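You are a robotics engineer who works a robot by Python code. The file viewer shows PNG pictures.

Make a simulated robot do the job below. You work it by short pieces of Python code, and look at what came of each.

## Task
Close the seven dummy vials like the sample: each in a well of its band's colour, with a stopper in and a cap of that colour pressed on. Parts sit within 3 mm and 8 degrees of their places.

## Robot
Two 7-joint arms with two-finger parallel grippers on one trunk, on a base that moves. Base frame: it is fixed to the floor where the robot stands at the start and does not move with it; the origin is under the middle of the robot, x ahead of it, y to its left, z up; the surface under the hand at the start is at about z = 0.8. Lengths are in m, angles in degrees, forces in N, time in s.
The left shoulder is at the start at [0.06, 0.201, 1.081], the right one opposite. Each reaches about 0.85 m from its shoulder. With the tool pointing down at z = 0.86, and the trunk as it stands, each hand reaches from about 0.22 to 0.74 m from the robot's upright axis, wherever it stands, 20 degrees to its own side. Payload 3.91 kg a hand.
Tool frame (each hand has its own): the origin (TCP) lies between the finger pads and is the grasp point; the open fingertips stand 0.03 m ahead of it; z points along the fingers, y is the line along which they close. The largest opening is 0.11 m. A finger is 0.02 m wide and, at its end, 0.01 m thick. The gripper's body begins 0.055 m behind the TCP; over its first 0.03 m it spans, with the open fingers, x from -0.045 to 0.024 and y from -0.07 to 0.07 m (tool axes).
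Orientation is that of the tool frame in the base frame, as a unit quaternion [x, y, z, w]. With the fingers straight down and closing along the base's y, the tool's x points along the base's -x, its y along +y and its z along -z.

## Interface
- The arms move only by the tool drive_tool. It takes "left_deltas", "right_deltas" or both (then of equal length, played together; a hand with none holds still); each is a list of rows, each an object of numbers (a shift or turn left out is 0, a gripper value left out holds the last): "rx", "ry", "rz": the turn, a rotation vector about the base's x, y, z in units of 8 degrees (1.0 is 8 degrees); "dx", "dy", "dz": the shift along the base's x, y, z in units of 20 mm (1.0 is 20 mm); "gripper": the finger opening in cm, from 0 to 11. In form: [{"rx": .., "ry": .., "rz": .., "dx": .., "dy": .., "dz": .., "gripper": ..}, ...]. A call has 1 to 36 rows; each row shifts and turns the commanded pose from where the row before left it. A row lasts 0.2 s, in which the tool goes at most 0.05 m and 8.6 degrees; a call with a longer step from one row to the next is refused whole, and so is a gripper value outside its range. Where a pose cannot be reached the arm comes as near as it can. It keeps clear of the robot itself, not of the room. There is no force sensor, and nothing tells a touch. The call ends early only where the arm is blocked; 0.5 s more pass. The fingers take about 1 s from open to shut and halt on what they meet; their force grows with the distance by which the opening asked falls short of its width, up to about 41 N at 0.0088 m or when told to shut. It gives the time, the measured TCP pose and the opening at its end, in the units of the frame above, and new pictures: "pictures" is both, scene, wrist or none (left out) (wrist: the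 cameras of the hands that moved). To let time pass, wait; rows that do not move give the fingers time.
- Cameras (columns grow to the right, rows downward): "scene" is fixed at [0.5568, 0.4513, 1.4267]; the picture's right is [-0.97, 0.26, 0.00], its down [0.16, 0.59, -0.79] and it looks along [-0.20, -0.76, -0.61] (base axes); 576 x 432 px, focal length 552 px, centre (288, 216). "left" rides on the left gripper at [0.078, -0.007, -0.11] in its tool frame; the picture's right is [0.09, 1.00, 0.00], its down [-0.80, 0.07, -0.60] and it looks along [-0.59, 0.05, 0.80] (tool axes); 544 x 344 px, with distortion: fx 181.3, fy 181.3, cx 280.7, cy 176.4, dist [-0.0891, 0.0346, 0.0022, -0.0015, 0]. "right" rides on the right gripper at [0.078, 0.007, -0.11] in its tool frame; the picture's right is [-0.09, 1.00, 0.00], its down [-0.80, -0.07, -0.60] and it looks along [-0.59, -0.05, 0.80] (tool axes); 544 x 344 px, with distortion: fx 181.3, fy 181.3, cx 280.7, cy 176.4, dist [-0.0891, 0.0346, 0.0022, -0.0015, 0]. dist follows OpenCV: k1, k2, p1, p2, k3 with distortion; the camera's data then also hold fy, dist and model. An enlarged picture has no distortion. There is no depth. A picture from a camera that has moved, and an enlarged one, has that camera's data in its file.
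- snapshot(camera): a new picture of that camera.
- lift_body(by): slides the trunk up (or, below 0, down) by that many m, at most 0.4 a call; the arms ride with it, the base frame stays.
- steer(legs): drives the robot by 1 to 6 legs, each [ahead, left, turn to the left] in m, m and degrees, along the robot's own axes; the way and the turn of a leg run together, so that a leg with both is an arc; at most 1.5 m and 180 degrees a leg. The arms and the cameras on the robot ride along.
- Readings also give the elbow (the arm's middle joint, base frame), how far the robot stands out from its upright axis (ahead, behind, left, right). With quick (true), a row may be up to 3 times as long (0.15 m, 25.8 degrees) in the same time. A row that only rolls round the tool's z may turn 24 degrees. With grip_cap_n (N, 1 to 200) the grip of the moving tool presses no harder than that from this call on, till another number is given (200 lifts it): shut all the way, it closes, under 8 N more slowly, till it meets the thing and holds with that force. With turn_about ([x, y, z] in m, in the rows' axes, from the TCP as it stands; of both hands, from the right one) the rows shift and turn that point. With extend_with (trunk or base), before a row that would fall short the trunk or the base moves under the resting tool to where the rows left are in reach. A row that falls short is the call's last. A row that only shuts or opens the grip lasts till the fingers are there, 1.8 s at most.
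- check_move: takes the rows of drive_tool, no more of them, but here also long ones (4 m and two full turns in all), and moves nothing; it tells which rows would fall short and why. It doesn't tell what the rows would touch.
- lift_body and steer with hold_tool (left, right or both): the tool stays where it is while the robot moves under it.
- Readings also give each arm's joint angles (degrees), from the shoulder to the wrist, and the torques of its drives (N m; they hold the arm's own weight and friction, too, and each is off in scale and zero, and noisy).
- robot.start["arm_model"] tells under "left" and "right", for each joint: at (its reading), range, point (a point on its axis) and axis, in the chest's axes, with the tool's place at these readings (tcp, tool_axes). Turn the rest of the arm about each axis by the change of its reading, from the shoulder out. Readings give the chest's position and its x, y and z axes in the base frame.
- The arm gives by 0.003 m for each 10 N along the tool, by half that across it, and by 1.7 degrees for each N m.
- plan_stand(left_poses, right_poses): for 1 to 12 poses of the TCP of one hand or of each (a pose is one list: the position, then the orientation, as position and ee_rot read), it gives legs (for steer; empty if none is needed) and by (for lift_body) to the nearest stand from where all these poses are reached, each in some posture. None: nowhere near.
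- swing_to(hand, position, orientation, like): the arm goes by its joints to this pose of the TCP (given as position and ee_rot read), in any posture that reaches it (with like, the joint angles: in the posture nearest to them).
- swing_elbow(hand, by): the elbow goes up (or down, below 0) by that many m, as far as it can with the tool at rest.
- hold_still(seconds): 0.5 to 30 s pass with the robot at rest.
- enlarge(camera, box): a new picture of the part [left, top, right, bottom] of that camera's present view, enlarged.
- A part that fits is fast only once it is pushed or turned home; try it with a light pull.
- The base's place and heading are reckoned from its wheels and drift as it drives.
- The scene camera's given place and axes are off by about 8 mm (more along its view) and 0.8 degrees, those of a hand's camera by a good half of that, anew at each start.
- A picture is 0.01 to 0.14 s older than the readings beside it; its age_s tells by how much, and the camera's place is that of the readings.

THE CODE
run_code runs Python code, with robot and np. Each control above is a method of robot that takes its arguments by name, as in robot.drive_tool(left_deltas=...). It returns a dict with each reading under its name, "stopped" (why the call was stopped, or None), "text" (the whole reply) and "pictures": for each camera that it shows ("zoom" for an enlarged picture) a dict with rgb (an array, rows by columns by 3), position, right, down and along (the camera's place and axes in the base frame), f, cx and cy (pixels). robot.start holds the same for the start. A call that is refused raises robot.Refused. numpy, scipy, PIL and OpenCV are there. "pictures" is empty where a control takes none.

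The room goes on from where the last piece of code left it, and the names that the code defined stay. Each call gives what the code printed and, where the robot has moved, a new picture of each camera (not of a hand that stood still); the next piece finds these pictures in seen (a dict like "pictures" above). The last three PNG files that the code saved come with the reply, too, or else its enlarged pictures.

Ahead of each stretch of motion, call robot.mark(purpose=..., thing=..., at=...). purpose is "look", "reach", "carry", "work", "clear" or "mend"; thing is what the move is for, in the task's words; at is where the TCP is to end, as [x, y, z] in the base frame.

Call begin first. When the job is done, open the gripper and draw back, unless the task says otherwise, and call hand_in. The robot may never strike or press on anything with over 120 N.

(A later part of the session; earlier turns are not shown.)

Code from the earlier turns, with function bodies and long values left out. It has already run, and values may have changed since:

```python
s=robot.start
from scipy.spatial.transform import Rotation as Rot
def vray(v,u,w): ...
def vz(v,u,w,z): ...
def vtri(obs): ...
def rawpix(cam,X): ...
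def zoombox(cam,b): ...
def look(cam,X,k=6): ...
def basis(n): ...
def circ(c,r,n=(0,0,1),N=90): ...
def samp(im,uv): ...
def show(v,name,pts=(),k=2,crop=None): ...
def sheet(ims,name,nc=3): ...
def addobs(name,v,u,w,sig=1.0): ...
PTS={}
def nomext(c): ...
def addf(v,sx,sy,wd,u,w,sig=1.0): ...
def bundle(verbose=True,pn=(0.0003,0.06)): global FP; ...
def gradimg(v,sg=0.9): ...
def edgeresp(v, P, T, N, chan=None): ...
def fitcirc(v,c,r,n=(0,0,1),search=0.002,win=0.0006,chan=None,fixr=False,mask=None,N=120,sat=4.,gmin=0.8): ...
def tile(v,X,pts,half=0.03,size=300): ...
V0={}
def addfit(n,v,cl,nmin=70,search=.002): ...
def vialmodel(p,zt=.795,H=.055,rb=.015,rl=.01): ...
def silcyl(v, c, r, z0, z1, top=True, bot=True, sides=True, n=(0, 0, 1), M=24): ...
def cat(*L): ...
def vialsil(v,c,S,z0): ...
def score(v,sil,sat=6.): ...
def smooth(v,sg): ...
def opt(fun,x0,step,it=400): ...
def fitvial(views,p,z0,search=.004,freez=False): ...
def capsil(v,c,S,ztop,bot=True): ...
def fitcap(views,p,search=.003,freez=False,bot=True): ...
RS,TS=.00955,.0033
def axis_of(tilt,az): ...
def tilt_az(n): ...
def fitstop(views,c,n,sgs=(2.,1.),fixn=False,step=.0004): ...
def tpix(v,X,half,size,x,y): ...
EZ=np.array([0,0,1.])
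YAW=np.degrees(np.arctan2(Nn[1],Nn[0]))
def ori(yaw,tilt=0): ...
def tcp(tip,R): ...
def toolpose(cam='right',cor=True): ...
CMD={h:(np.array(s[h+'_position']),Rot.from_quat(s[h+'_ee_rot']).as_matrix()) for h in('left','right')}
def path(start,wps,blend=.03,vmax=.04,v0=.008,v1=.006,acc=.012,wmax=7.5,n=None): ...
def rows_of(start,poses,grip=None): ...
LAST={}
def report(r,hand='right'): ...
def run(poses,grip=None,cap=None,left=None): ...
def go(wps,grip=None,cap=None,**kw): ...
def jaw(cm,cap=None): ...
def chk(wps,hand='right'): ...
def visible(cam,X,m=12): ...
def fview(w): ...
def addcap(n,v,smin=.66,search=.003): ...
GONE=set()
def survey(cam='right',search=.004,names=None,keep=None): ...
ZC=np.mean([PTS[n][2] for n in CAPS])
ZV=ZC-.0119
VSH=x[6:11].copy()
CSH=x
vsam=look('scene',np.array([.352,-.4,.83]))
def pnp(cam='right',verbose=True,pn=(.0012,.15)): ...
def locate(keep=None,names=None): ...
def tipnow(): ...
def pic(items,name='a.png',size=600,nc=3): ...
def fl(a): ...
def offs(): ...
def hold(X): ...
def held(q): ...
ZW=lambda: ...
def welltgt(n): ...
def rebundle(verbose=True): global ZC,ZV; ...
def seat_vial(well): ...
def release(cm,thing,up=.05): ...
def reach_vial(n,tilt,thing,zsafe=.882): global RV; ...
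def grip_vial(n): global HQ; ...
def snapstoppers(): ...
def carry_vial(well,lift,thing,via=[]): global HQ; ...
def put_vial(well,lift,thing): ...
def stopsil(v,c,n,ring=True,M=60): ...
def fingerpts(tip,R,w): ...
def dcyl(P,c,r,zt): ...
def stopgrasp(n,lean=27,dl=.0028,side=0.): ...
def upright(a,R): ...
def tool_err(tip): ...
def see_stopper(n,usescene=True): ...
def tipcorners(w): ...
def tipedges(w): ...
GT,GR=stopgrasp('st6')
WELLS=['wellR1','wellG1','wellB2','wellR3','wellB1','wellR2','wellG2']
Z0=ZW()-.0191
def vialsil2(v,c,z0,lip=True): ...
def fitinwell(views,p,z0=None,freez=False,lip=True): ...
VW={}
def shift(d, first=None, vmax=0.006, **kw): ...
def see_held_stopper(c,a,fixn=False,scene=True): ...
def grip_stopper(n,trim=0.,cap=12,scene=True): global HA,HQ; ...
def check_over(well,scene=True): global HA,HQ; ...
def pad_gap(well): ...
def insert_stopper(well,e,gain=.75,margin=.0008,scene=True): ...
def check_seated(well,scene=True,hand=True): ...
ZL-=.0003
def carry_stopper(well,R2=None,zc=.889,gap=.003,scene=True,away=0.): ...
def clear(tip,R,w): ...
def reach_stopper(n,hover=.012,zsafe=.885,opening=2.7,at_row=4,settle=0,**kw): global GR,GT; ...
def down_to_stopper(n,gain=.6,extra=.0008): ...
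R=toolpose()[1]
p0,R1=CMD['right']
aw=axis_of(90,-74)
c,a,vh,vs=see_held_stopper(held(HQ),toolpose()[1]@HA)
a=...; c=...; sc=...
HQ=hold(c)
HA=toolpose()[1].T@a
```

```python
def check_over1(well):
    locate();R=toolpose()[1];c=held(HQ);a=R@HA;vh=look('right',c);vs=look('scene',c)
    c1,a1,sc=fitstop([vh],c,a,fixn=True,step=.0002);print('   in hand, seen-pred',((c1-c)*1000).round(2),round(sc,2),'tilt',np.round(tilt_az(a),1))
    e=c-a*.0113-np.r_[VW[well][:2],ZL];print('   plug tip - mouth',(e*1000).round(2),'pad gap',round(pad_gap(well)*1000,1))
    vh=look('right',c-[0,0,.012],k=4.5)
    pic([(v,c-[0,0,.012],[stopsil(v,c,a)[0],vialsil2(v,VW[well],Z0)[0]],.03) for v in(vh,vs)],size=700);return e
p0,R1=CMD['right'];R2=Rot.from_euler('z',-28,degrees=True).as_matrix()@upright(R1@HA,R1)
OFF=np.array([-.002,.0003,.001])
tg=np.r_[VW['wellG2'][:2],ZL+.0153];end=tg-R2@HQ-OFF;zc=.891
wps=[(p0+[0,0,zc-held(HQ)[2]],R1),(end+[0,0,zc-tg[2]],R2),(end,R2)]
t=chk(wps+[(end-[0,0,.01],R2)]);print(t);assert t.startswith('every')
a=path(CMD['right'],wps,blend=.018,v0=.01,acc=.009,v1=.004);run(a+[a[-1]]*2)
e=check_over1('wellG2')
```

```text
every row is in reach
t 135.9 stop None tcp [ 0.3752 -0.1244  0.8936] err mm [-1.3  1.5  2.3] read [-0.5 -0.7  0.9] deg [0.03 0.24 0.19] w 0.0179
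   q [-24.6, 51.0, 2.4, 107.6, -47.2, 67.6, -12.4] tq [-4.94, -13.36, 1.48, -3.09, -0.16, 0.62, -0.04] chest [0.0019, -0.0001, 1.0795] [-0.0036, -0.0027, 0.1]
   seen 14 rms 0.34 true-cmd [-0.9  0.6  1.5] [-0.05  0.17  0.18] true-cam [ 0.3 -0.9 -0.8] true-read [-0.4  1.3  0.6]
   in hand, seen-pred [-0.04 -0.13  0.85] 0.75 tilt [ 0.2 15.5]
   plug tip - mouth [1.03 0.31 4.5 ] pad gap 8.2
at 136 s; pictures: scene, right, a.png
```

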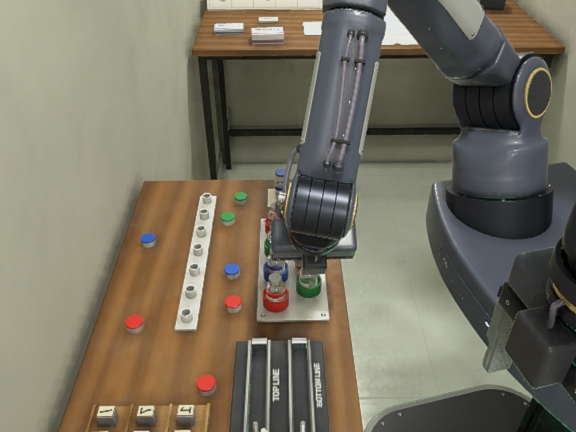

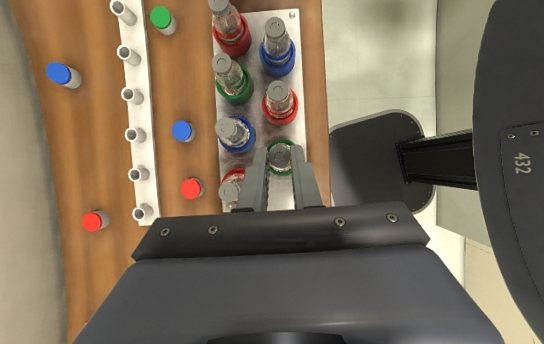

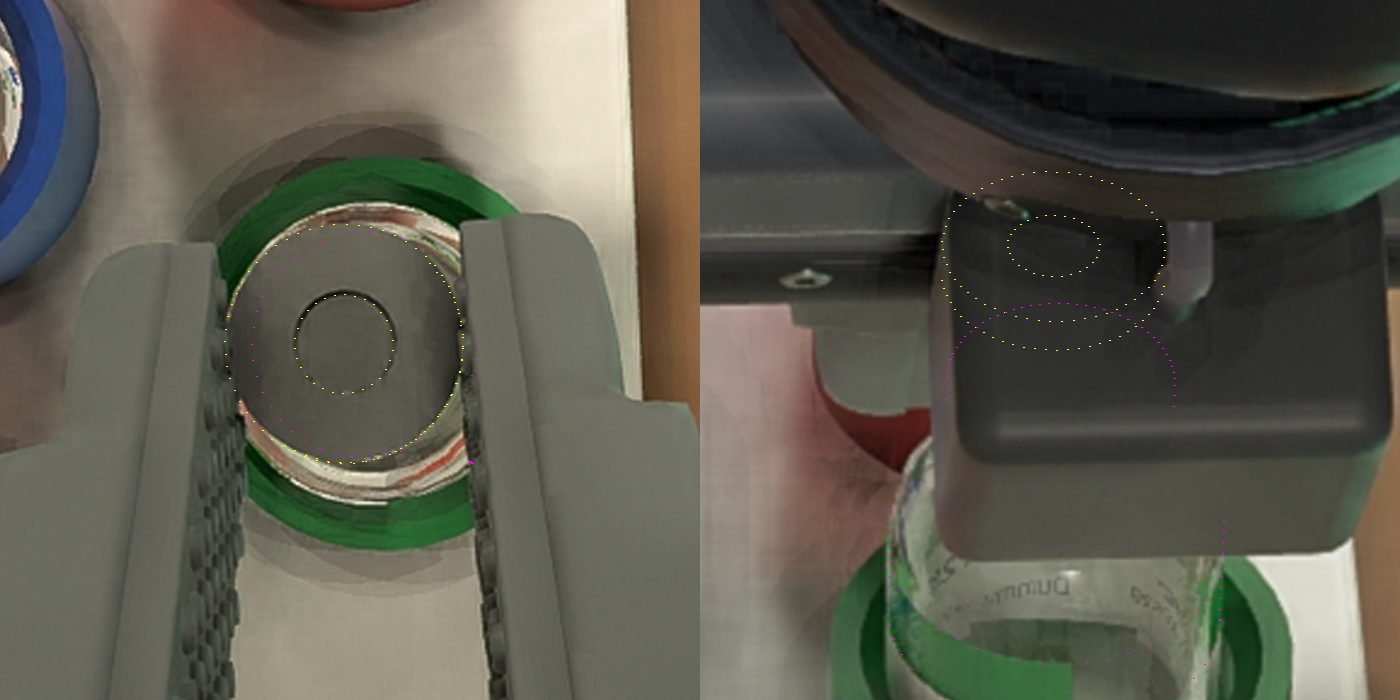

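```python
dz=-(pad_gap('wellG2')+.0003);p0,R=CMD['right'];lat=-np.r_[e[:2],0]*.6
run([(p0+lat+[0,0,-.0015],R)]+[(p0+lat+[0,0,-.0015+(dz+.0015)*t],R) for t in(.3,.6,.85,1.)])
e=check_over1('wellG2')
```

```text
t 137.1 stop None tcp [ 0.3742 -0.1238  0.8859] err mm [-1.7  2.3  3.2] read [-0.6  1.4  2.8] deg [-0.12  0.22  0.21] w 0.0179
   q [-24.7, 52.1, 2.2, 107.5, -47.5, 66.8, -11.6] tq [-5.65, -12.68, 1.66, -3.31, 0.08, 0.38, 0.01] chest [0.0019, -0.0001, 1.0796] [-0.0036, -0.0027, 0.1]
   seen 13 rms 0.35 true-cmd [-1.3  2.4  2.6] [-0.07  0.2   0.24] true-cam [ 0.4  0.1 -0.6] true-read [-0.7  1.  -0.2]
   in hand, seen-pred [0.02 0.   0.88] 0.74 tilt [ 0.2 19.2]
   plug tip - mouth [ 0.06  1.86 -2.89] pad gap 0.6
at 137 s; pictures: scene, right, a.png
```

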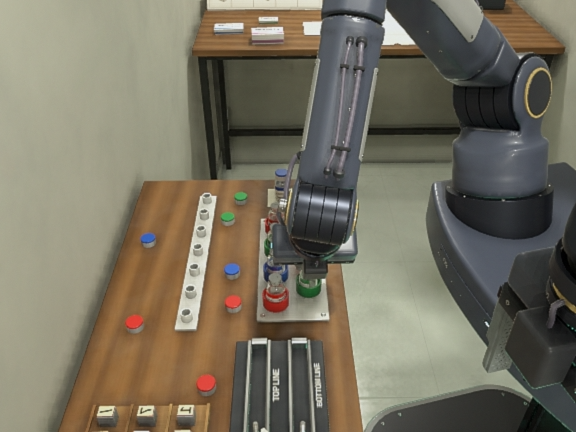

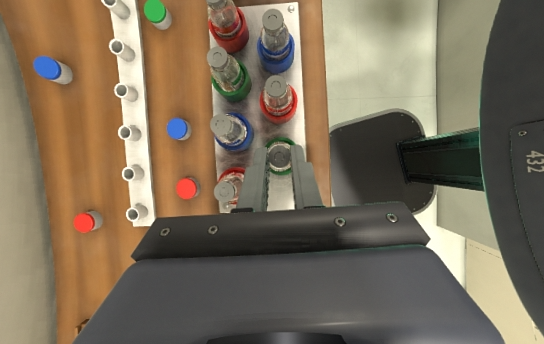

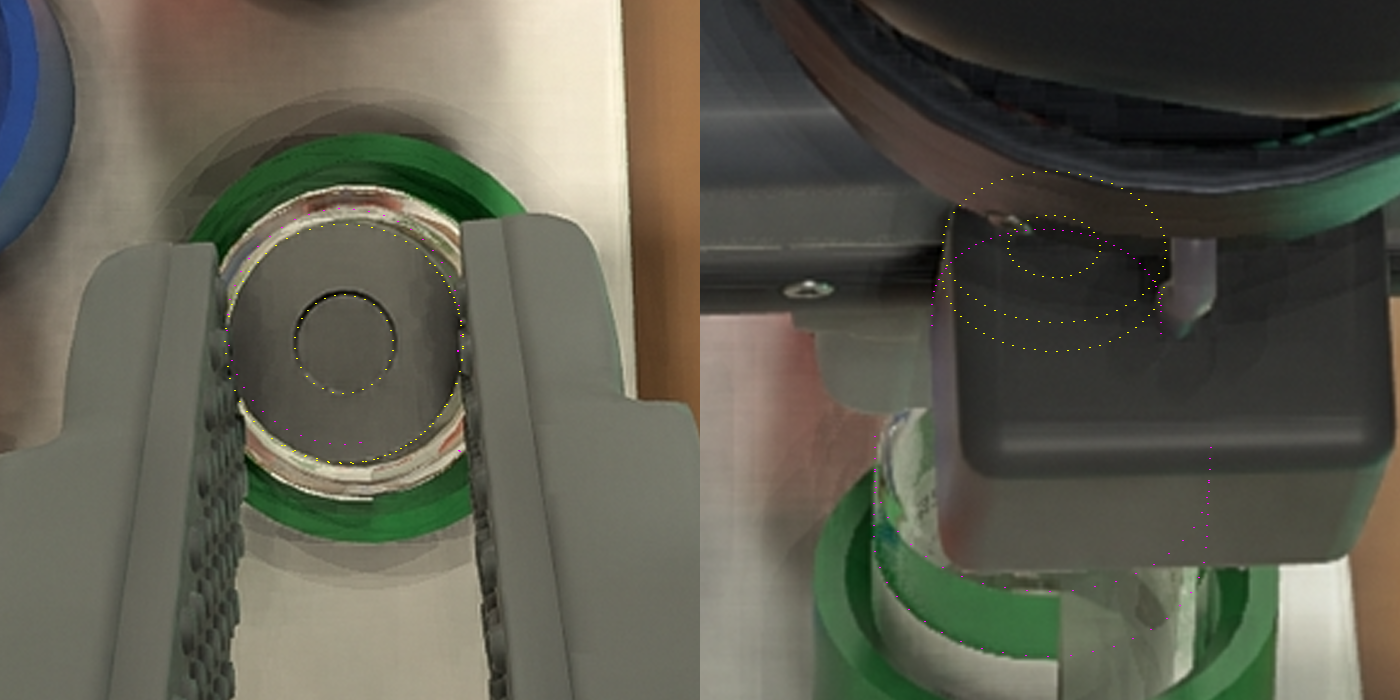

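```python
p0,R=CMD['right']
run([(p0+[0,-.0012,-.0003],R),(p0+[0,-.0012,-.0005],R)])
e=check_over1('wellG2')
```

```text
t 137.6 stop None tcp [ 0.3735 -0.1244  0.8845] err mm [-2.4  2.9  2.2] read [-0.8  1.7  3.9] deg [-0.05  0.21  0.29] w 0.0179
   q [-24.6, 52.1, 2.1, 107.6, -47.6, 66.7, -11.7] tq [-5.28, -11.53, 1.32, -2.62, -0.07, -0.03, 0.0] chest [0.0018, -0.0, 1.0796] [-0.0036, -0.0027, 0.1]
   seen 13 rms 0.44 true-cmd [-1.1  2.6  2.8] [-0.05  0.23  0.2 ] true-cam [ 1.3 -0.3  0.5] true-read [-0.3  0.9 -1.1]
   in hand, seen-pred [-0.15  0.03 -0.64] 0.71 tilt [ 0.2 11.5]
   plug tip - mouth [ 0.25  0.83 -3.22] pad gap 0.2
at 138 s; pictures: scene, a.png
```

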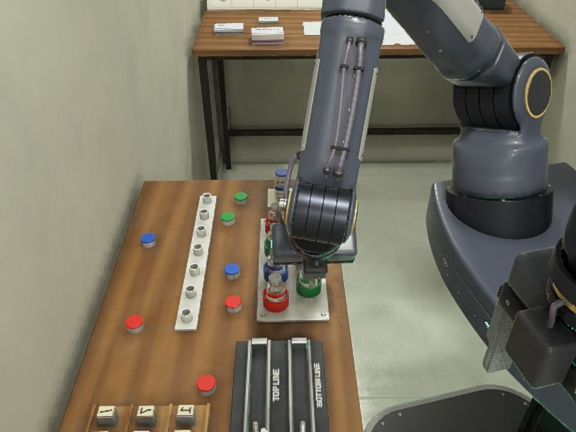

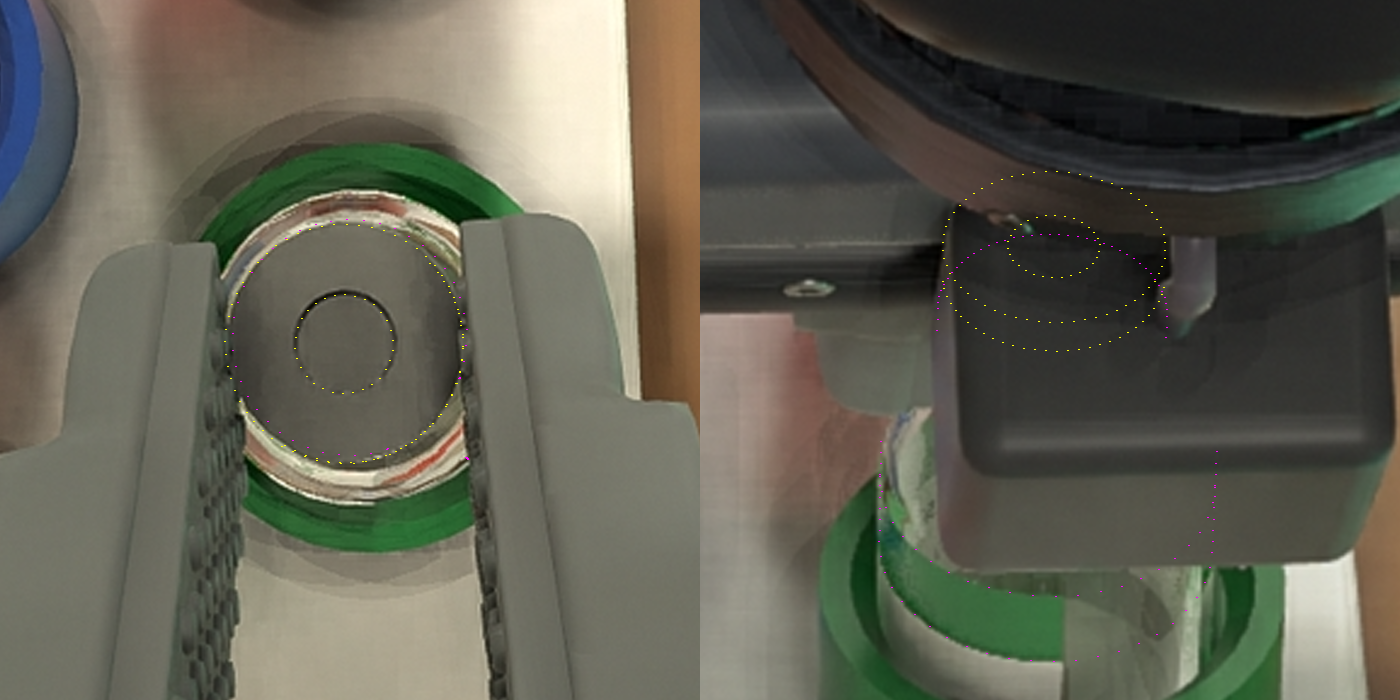

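```python
release(2.8,'stopper',up=.03);locate()
d=check_seated('wellG2',scene=False)
```

```text
t 138.4 stop None tcp [ 0.374  -0.126   0.8831] err mm [-1.9  1.3  0.9] read [-1.5  2.   1.5] deg [-0.15  0.26  0.19] w 0.0279
   q [-24.6, 52.3, 2.0, 107.6, -47.7, 66.6, -11.7] tq [-5.01, -13.2, 1.37, -3.37, -0.13, 0.68, -0.06] chest [0.002, -0.0001, 1.0795] [-0.0036, -0.0027, 0.1]
   seen 13 rms 0.43 true-cmd [-1.1  2.5  1.6] [-0.12  0.25  0.22] true-cam [0.8 1.2 0.7] true-read [0.4 0.5 0.1]
   seated? top - expected [-0.17  0.23  1.72] tilt [ 2.9 41.9] 0.82
at 138 s; pictures: scene, right, a.png
```

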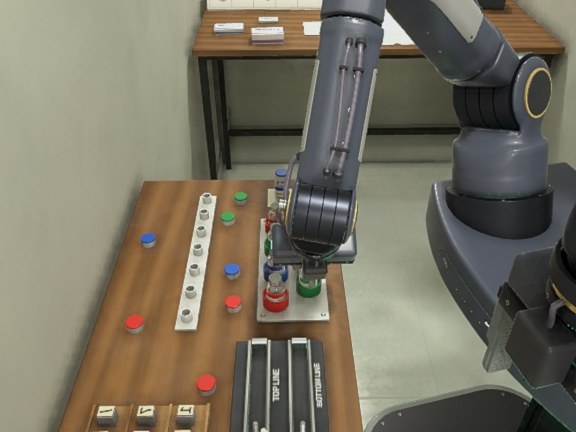

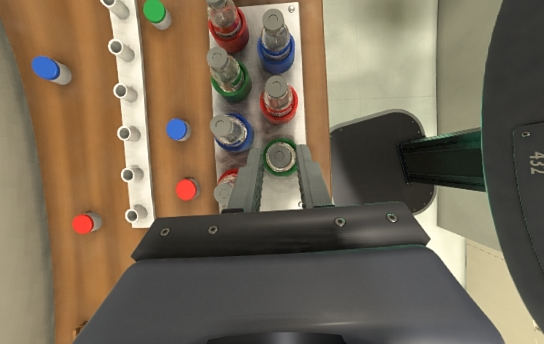

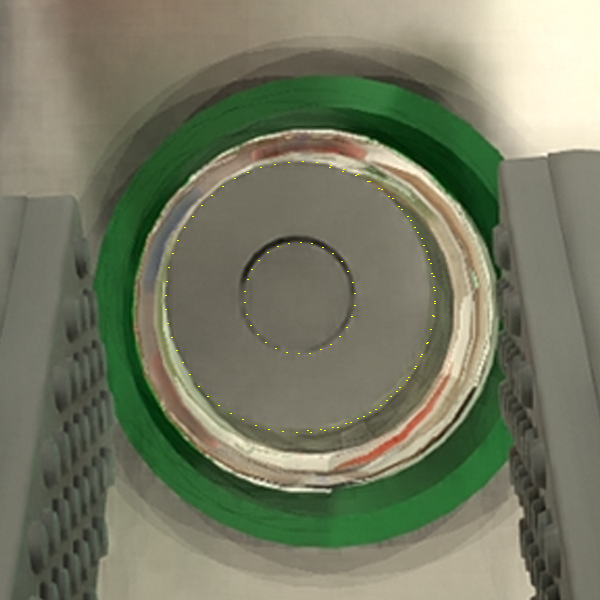

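```python
ZTAB=ZC-CSH[1]
def reach_cap(n,tilt=0,zsafe=.885,thing='cap',at_row=3,hg=.004):
    global GT,GR
    GR=ori(YAW,tilt);GT=np.r_[PTS[n][:2],ZTAB+hg];p0,Rn=CMD['right'];g=tcp(GT,GR)-OFF
    robot.mark(purpose='reach',thing=thing,at=fl(g))
    up=np.r_[p0[:2],max(p0[2]+.015,zsafe-.03*Rn[2,2])];ab=np.r_[g[:2],min(up[2],zsafe-.03*GR[2,2])]
    a=path(CMD['right'],[(up,Rn),(ab,GR),(g,GR)],blend=.02,v1=.003)
    run(a,{at_row:3.5} if at_row is not None else None)
    locate();e=tool_err(GT);print('   tip-target (tool xyz)',e,'base',((tipnow()-GT)*1000).round(1))
    vh=look('right',PTS[n]-[0,0,.005]);p,sc=fitcap([vh],PTS[n],search=0);print('   cap seen-known',((p-PTS[n])*1000).round(2),round(sc,2))
    pic([(vh,p-[0,0,.005],[capsil(vh,p,CSH,p[2])[0],tipedges(LAST['right_width'])],.028)],size=500);return e
OFF=np.array([-.002,.002,.001])
e=reach_cap('capR1',thing='red cap',at_row=5)
ims=[]
for n in WELLS:
    v=look('scene',PTS[n]+[0,0,.025]);p,sc=fitinwell([v],PTS[n],lip=False)
    c0=np.r_[p[:2],ZL+TS];vs_=[v]
    if visible('right',c0):vs_.append(look('right',c0))
    c,a,s2=fitstop(vs_,c0,EZ,step=.0002)
    print(n,'vial moved',((p-VW[n])[:2]*1000).round(2),round(sc,2),'stopper',len(vs_),((c-c0)*1000).round(2),np.round(tilt_az(a)[0],1),round(s2,2));VW[n]=p
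    ims.append(tile(v,p+[0,0,.042],[vialsil2(v,p,Z0,False)[0],stopsil(v,c0,EZ,M=30)[0]],half=.024,size=450))
sheet(ims,'b.png',nc=4)
```

```text
t 142.6 stop None tcp [ 0.4922 -0.139   0.8326] err mm [-2.6  0.9  1.9] read [-0.9 -0.9  2.3] deg [0.21 0.08 0.25] w 0.0348
   q [-12.0, 53.2, -9.0, 95.3, -21.7, 36.2, 38.0] tq [-6.15, -15.27, 1.08, -3.82, -0.04, -0.01, 0.02] chest [0.0024, 0.0012, 1.0803] [-0.0036, -0.0027, 0.1]
   seen 4 rms 0.14 true-cmd [-2.   0.6  2. ] [0.14 0.06 0.21] true-cam [ 0.7 -0.3  0.2] true-read [-1.1  1.5 -0.2]
   tip-target (tool xyz) [-0.3 -1.3 -1. ] base [-0.  -1.3  1. ]
   cap seen-known [ 0.   -0.06  0.  ] 0.77
wellR1 vial moved [ 0.06 -0.15] 0.6 stopper 1 [ -5.11 -22.17 -17.01] 3.0 0.76
wellG1 vial moved [ 0.13 -0.08] 0.52 stopper 1 [-1.04  0.26  1.42] 3.7 0.52
wellB2 vial moved [ 0.03 -0.05] 0.77 stopper 2 [0.07 0.43 0.25] 0.3 0.79
wellR3 vial moved [-0.07 -0.2 ] 0.81 stopper 2 [ 0.13  0.38 -0.2 ] 1.2 0.79
wellB1 vial moved [-0.19 -0.03] 0.68 stopper 1 [1.43 3.41 2.66] 0.5 0.81
wellR2 vial moved [-0.16  0.07] 0.79 stopper 1 [-0.03  0.03  0.1 ] 0.9 0.82
wellG2 vial moved [-0.18  0.04] 0.67 stopper 1 [0.04 0.02 0.26] 0.6 0.82
at 143 s; pictures: scene, right, a.png, b.png
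```

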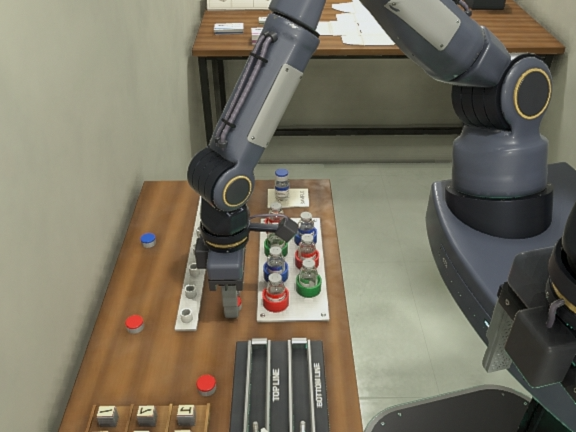

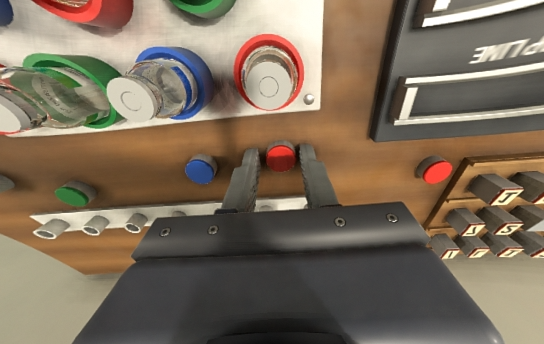

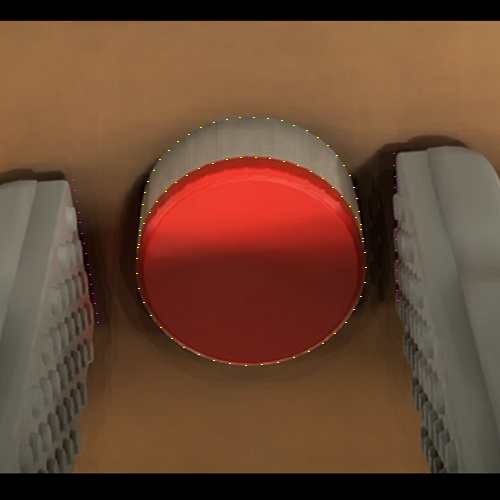

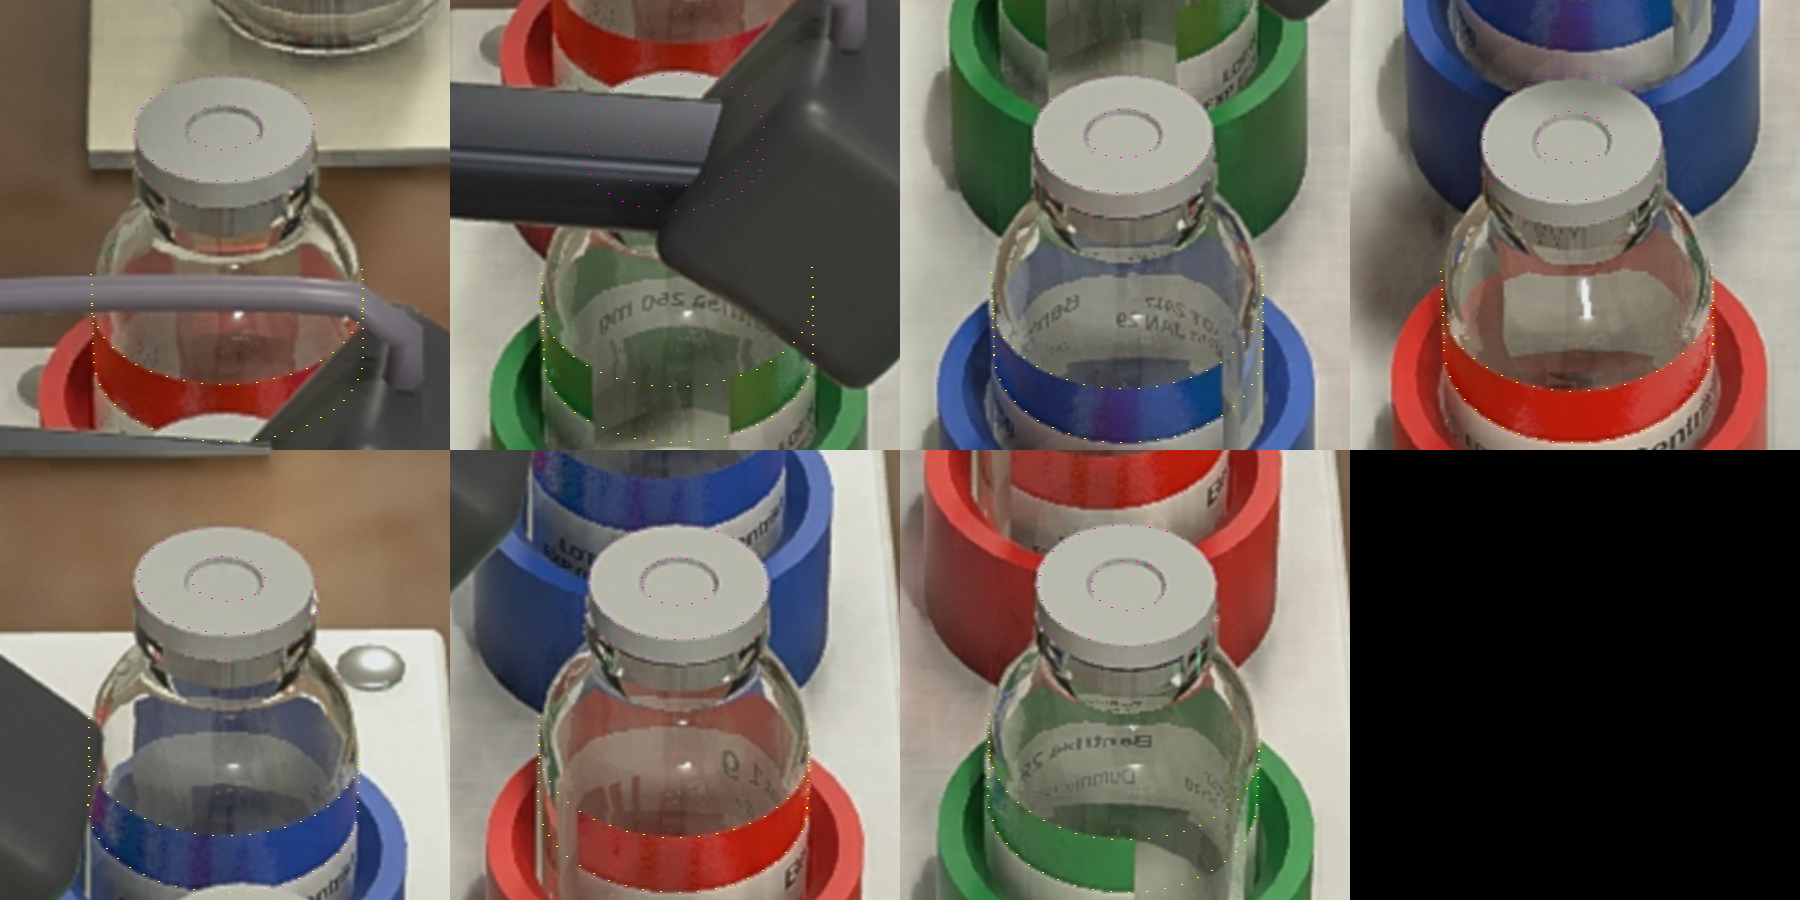

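```python
vsam2=look('scene',np.array([.351,-.399,.833]))
ps,sc=fitcap([vsam,V0['sample','right']],np.array([.3502,-.3985,.860]),search=.0014,freez=True);print('sample cap',ps,sc)
def sc_z(z):return score(vsam,cat(silcyl(vsam,ps,VSH[0],z+VSH[1],0,top=False,sides=False),silcyl(vsam,ps,VSH[0],z+VSH[2],0,top=False,sides=False),silcyl(vsam,ps,VSH[0],z+.0015,0,top=False,sides=False)))
zz=np.arange(.797,.805,.0001);zs=zz[np.argmax([sc_z(z) for z in zz])];print('sample z0',zs,'ZV',ZV,'cap top over z0',ps[2]-zs,sc_z(zs))
HCAP=ps[2]-zs;ZSEAT=Z0+HCAP;print('seated cap top',ZSEAT,'over stopper top',ZSEAT-ZL-TS)
def grip_cap(n,cap=25,trim=0.):
    global HQ
    p0,R=CMD['right'];ps_=[(p0+trim,R)]*3 if np.any(trim) else [(p0,R)]
    run(ps_,{len(ps_)-1:0},cap);GONE.add(n);locate()
    vh=look('right',PTS[n]-[0,0,.005]);p,sc=fitcap([vh],PTS[n],search=.0021);HQ=hold(p);print('   cap moved',((p-PTS[n])*1000).round(2),round(sc,2),'in tool',HQ*1000)
    pic([(vh,p-[0,0,.005],[capsil(vh,p,CSH,p[2])[0],tipedges(LAST['right_width'])],.028)],size=500)
    assert .021<LAST['right_width']<.026
grip_cap('capR1')
```

```text
sample cap [ 0.3502 -0.3984  0.86  ] 0.8420349759440768
sample z0 0.8021999999999995 ZV 0.7985951066853044 cap top over z0 0.057807218961564155 0.7613092184886864
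seated cap top 0.8624892709387442 over stopper top 0.002797327820573595
t 143.7 stop None tcp [ 0.4929 -0.14    0.8327] err mm [-2.  -0.1  2. ] read [-1.  -0.9  3.9] deg [0.05 0.28 0.12] w 0.0241
   q [-12.0, 53.3, -8.9, 95.0, -21.6, 36.5, 37.9] tq [-6.25, -15.21, 1.37, -4.17, 0.04, 0.08, -0.01] chest [0.0023, 0.0012, 1.0803] [-0.0036, -0.0027, 0.1]
   seen 3 rms 0.2 true-cmd [-1.4  0.4  2. ] [0.05 0.26 0.21] true-cam [ 0.6  0.5 -0. ] true-read [-0.4  1.3 -1.9]
   cap moved [ 0.32 -1.71  0.  ] 0.77 in tool [ 0.138  -0.1883 22.1999]
at 144 s; pictures: scene, right, a.png
```

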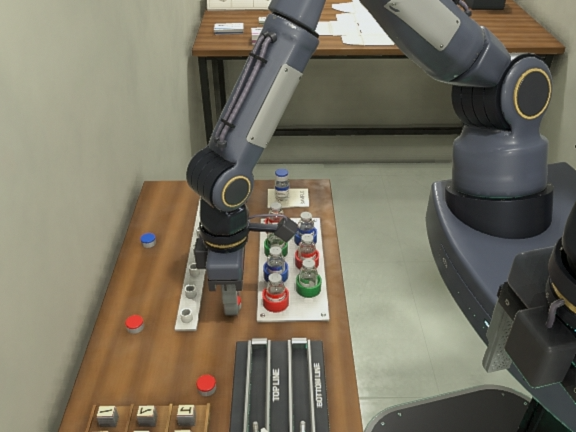

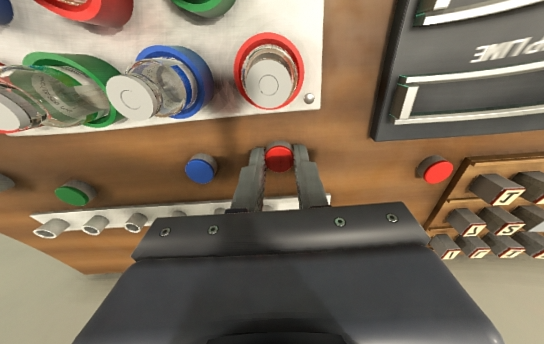

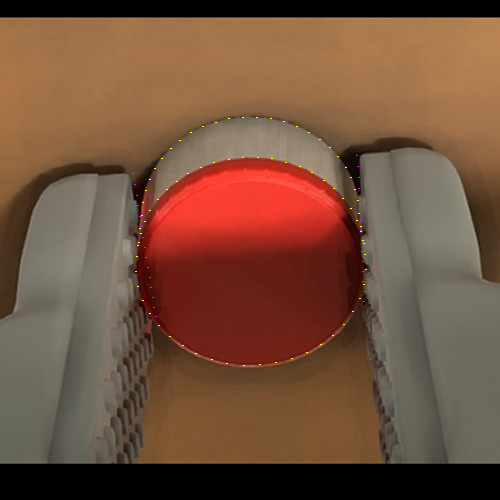

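```python
def see_cap(well,scene=True,free=False):
    global HQ
    locate();c=held(HQ);vh=look('right',c-[0,0,.005]);vs=look('scene',c-[0,0,.012])
    p,sc=fitcap([vh],c,search=0)
    e=c-np.r_[VW[well][:2],ZSEAT]
    print('   cap seen-pred',((p-c)*1000).round(2),round(sc,2),'cap - seat',(e*1000).round(2))
    vh2=look('right',c-[0,0,.015],k=4.5)
    pic([(v,c-[0,0,.015],[capsil(v,c,CSH,c[2])[0],vialsil2(v,VW[well],Z0,False)[0]],.032) for v in(vh2,vs)],size=700)
    return e
def carry_cap(well,thing,zc=.889,gap=.003):
    p0,R=CMD['right'];tg=np.r_[VW[well][:2],ZL+TS+CSH[1]+gap];end=tg-R@HQ-OFF
    robot.mark(purpose='carry',thing=thing,at=fl(end-[0,0,.012]))
    a=path(CMD['right'],[(p0+[0,0,zc-held(HQ)[2]],R),(end+[0,0,zc-tg[2]],R),(end,R)],blend=.016,v0=.006,acc=.011,v1=.004)
    run(a+[a[-1]]*2)
    return see_cap(well)
OFF=np.array([-.0019,.0018,.001])
e=carry_cap('wellR3','red cap onto a red vial')
```

```text
t 145.8 stop None tcp [ 0.4278 -0.1243  0.8969] err mm [-2.9  0.8  0.2] read [-2.1 -0.9  2.1] deg [0.14 0.26 0.23] w 0.0241
   q [-19.9, 39.7, -9.9, 109.4, -21.8, 37.8, 43.6] tq [-5.31, -12.87, 1.36, -4.24, 0.07, 0.15, -0.05] chest [0.002, 0.0012, 1.0803] [-0.0036, -0.0027, 0.1]
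   seen 9 rms 0.31 true-cmd [-3.   1.2  1.2] [0.05 0.26 0.19] true-cam [-0.1  0.4  1. ] true-read [-0.9  2.1 -0.9]
   cap seen-pred [-0.03  0.02  0.  ] 0.78 cap - seat [-1.18 -0.54 13.18]
at 146 s; pictures: scene, right, a.png
```

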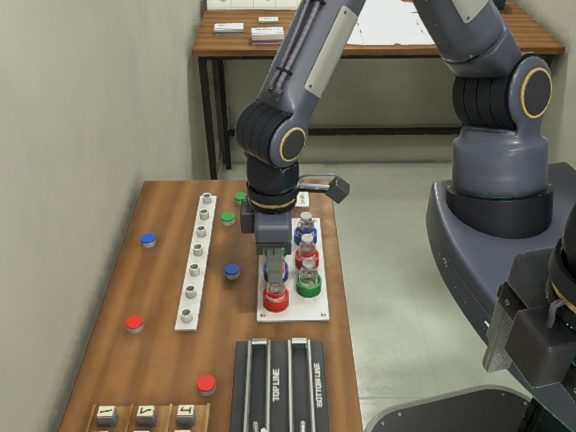

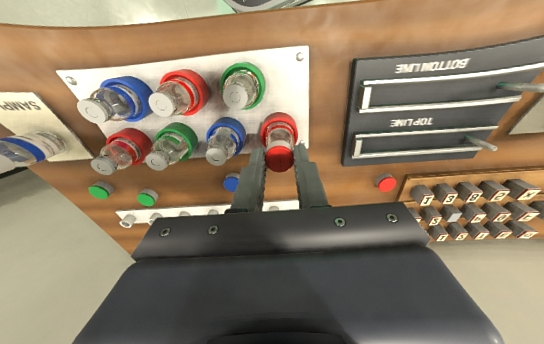

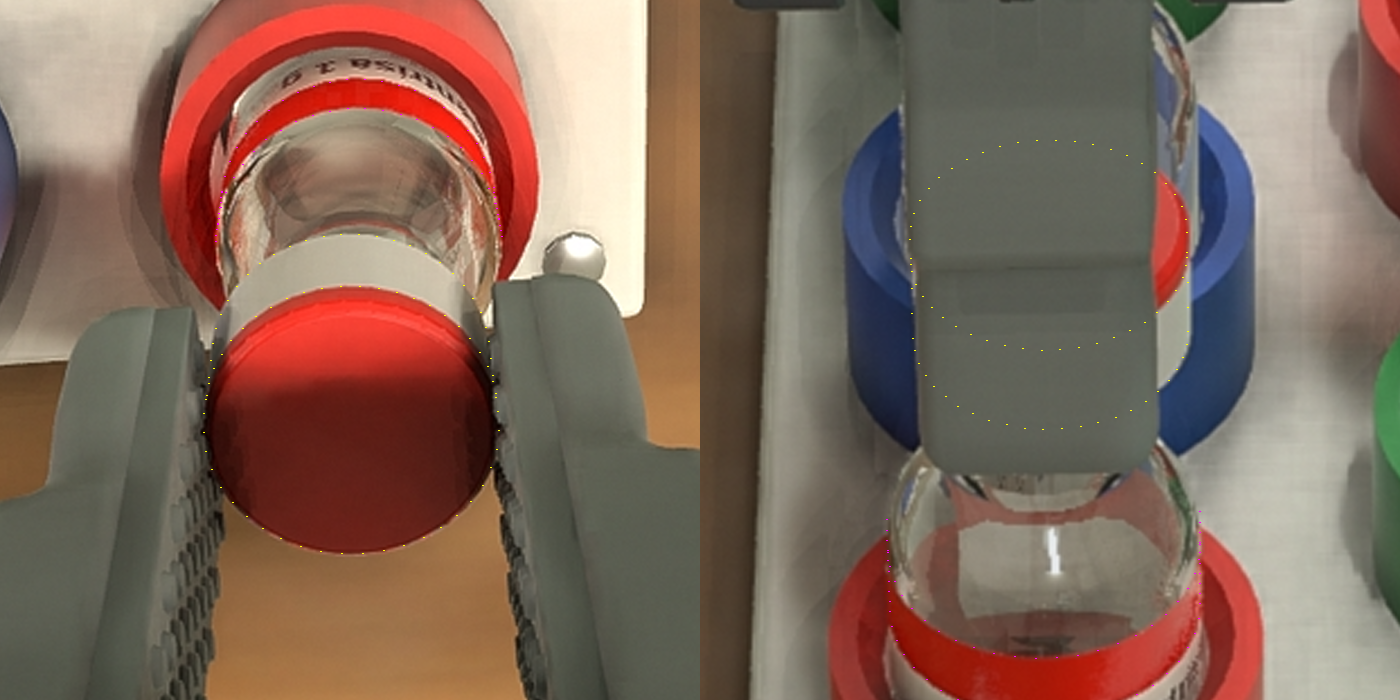

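```python
AM=s['arm_model']['right']
def jac(q):
    Rr=np.eye(3);t=np.zeros(3);ax=[];pt=[]
    for k in range(7):
        a=Rr@np.array(AM['axis'][k]);p=Rr@np.array(AM['point'][k])+t;ax.append(a);pt.append(p)
        Q=Rot.from_rotvec(a/np.linalg.norm(a)*np.radians(q[k]-AM['at'][k])).as_matrix();Rr=Q@Rr;t=Q@(t-p)+p
    tip=Rr@(np.array(AM['tcp'])+.025*np.array(AM['tool_axes'][2]))+t
    return np.array([np.cross(a,tip-p) for a,p in zip(ax,pt)])
def force():
    J=jac(LAST['right_joint angles']);dt=np.array(LAST['right_joint torques'])-TQ0;w=1/np.array([.5,.6,.25,.35,.1,.15,.05])
    return -np.linalg.lstsq(J*w[:,None],dt*w,rcond=None)[0]
def lower_cap(well,e,to=0.,gain=.6):
    global TQ0,OZ0
    TQ0=np.array(LAST['right_joint torques']);OZ0=offs()[2]
    p0,R=CMD['right'];lat=-np.r_[e[:2],0]*gain;dz=to-e[2];n=int(np.ceil((-dz-.001)/.003))
    run([(p0+lat+[0,0,-.001],R)]+[(p0+lat+[0,0,-.001+(dz+.001)*t],R) for t in np.linspace(0,1,n+1)[1:]])
    e=see_cap(well);print('   force',force().round(1),'give mm',round((offs()[2]-OZ0)*1000,1));return e
e=lower_cap('wellR3',e)
```

```text
t 147.3 stop None tcp [ 0.4298 -0.1221  0.8837] err mm [-1.6  2.7  0.2] read [-1.7  0.3  1.7] deg [0.11 0.2  0.18] w 0.0241
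   q [-19.5, 41.7, -10.2, 109.2, -22.0, 35.9, 43.8] tq [-4.92, -12.86, 1.22, -3.72, 0.01, 0.0, -0.07] chest [0.0021, 0.0012, 1.0803] [-0.0036, -0.0027, 0.1]
   seen 9 rms 0.33 true-cmd [-2.1  1.5  1.5] [0.06 0.28 0.19] true-cam [-0.5 -1.2  1.3] true-read [-0.5  1.2 -0.2]
   cap seen-pred [-0.04  0.03  0.  ] 0.77 cap - seat [0.38 0.06 0.28]
   force [-0.3  0.1  1.8] give mm 0.3
at 147 s; pictures: scene, right, a.png
```

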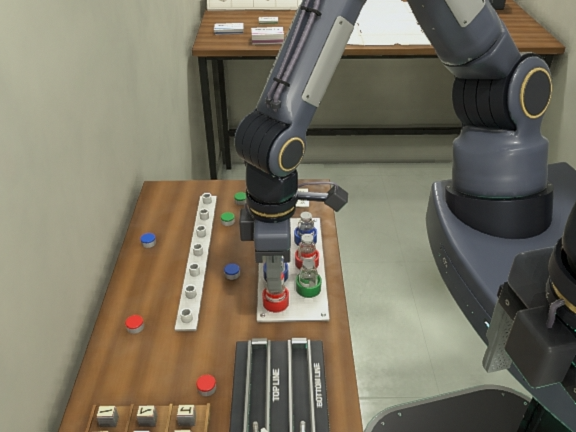

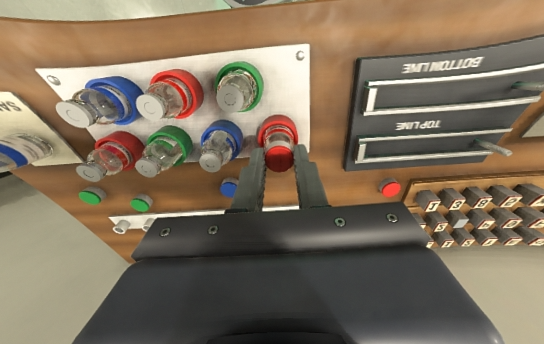

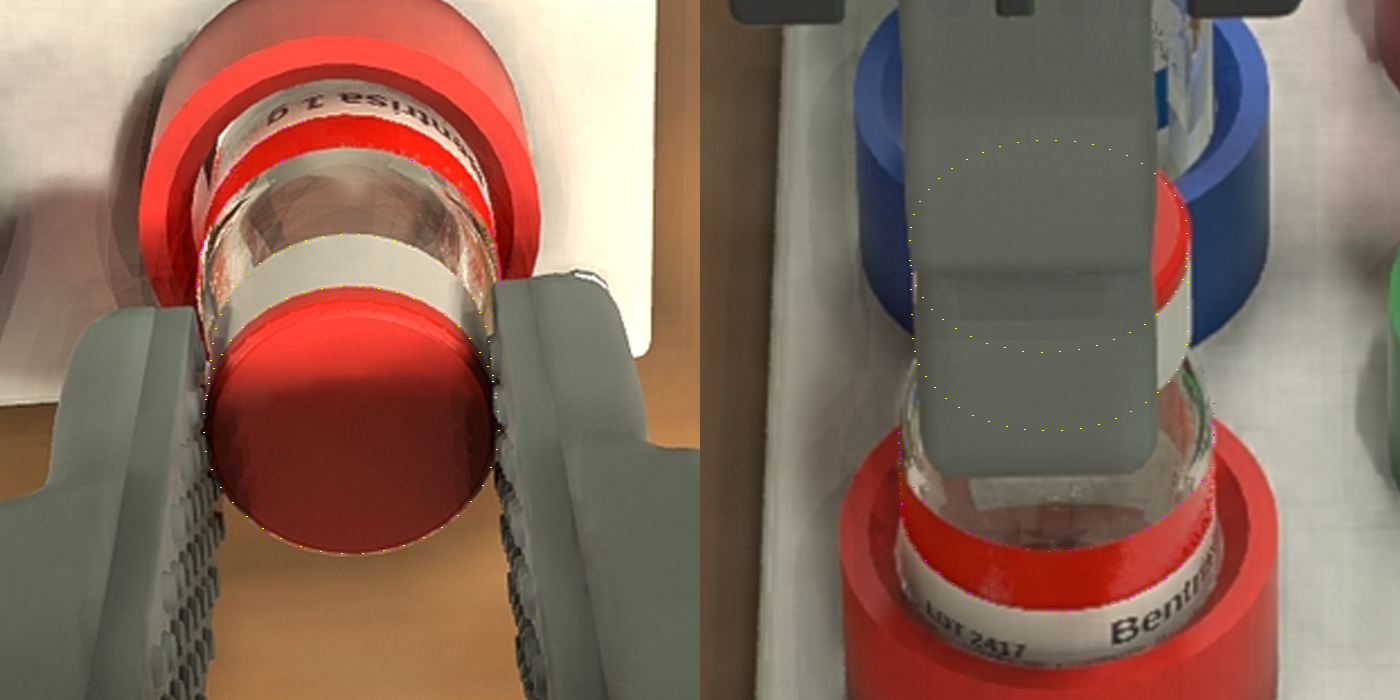

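```python
p0,R=CMD['right'];PSEAT=p0.copy()
robot.mark(purpose='work',thing='press the red cap on',at=fl(p0))
run([(p0-[0,0,z],R) for z in(.002,.004,.006,.008,.008)])
e=see_cap('wellR3');print('   force',force().round(1),'give mm',round((offs()[2]-OZ0)*1000,1))
```

```text
t 148.4 stop None tcp [ 0.429  -0.1224  0.8822] err mm [-2.3  2.4  6.7] read [-0.9  2.2  8.2] deg [-0.01  0.2   0.31] w 0.0245
   q [-19.6, 42.3, -10.3, 108.8, -22.1, 35.8, 43.8] tq [-3.88, -6.84, 1.31, -2.53, 0.25, -0.82, -0.03] chest [0.0013, 0.0011, 1.0803] [-0.0036, -0.0027, 0.1]
   seen 9 rms 0.31 true-cmd [-1.4  1.9  7.4] [-0.09  0.2   0.22] true-cam [ 0.9 -0.5  0.7] true-read [-0.6 -0.3 -0.8]
   cap seen-pred [ 0.6  -0.15  0.  ] 0.77 cap - seat [ 1.11  0.41 -1.8 ]
   force [-2.8 -3.1 19. ] give mm 6.2
at 148 s; pictures: scene, a.png
```

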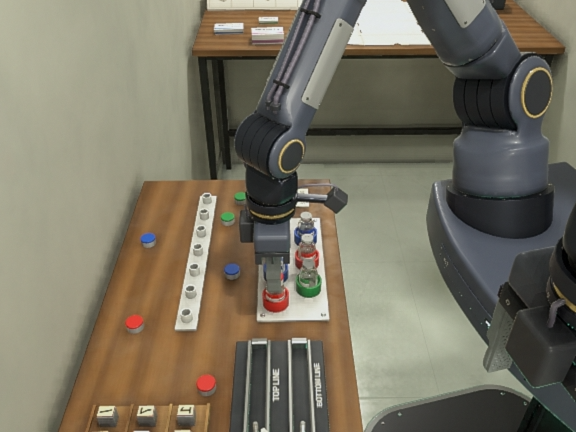

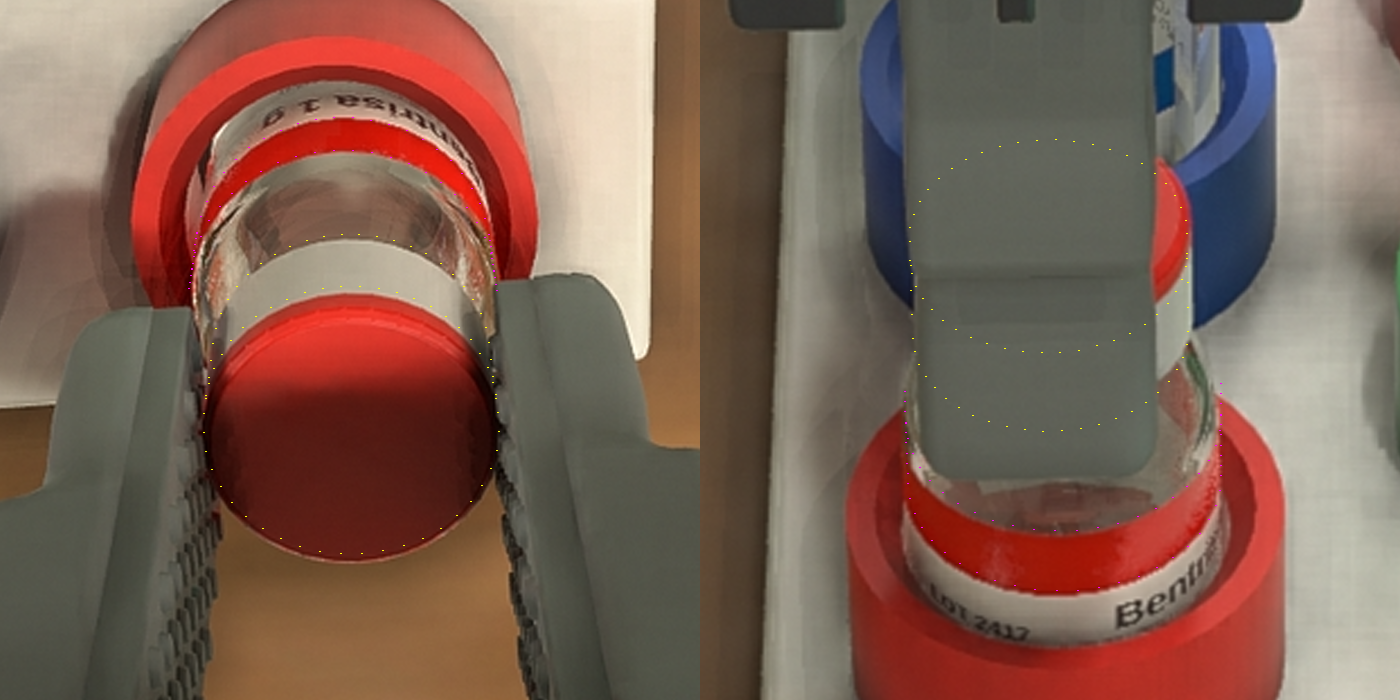

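```python
def vial_lift(well):
    # height of the band over its resting height, from both cameras
    p=VW[well];vh=look('right',p+[0,0,.03],k=4);vs=look('scene',p+[0,0,.03])
    best=max((fitinwell([vh,vs],p,z0=Z0+dz,freez=True,lip=False) for dz in(0,.0015,.003,.0045)),key=lambda q:q[1]);q=best[0]
    print('   vial - rest',((q-np.r_[p[:2],Z0])*1000).round(2),round(best[1],2))
    c=held(HQ);pic([(v,p+[0,0,.04],[capsil(v,c,CSH,c[2])[0],vialsil2(v,p,Z0,False)[0]],.032) for v in(vh,vs)],size=600);return q
robot.mark(purpose='work',thing='try the red cap with a light pull',at=fl(PSEAT+[0,0,.002]))
run([(PSEAT+[0,0,z],R) for z in(-.004,-.001,.001,.002)]);locate()
print('force',force().round(1),(held(HQ)-np.r_[VW['wellR3'][:2],ZSEAT])*1000)
q=vial_lift('wellR3')
```

```text
t 149.4 stop None tcp [ 0.4284 -0.1225  0.8867] err mm [-3.   2.2  1.2] read [-1.7  1.5  1.9] deg [0.03 0.38 0.19] w 0.0242
   q [-19.8, 41.5, -10.3, 109.0, -21.9, 36.5, 43.8] tq [-6.45, -12.95, 1.59, -4.16, 0.11, -0.18, 0.02] chest [0.0013, 0.0007, 1.0813] [-0.0036, -0.0027, 0.1]
   seen 9 rms 0.22 true-cmd [-1.7  2.   1.6] [-0.06  0.35  0.21] true-cam [ 1.2 -0.2  0.4] true-read [-0.1  0.5 -0.3]
force [-0.6 -1.   0.6] [0.7289 0.517  2.4284]
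   vial - rest [0.03 0.45 3.82] 0.82
at 149 s; pictures: scene, right, a.png
```

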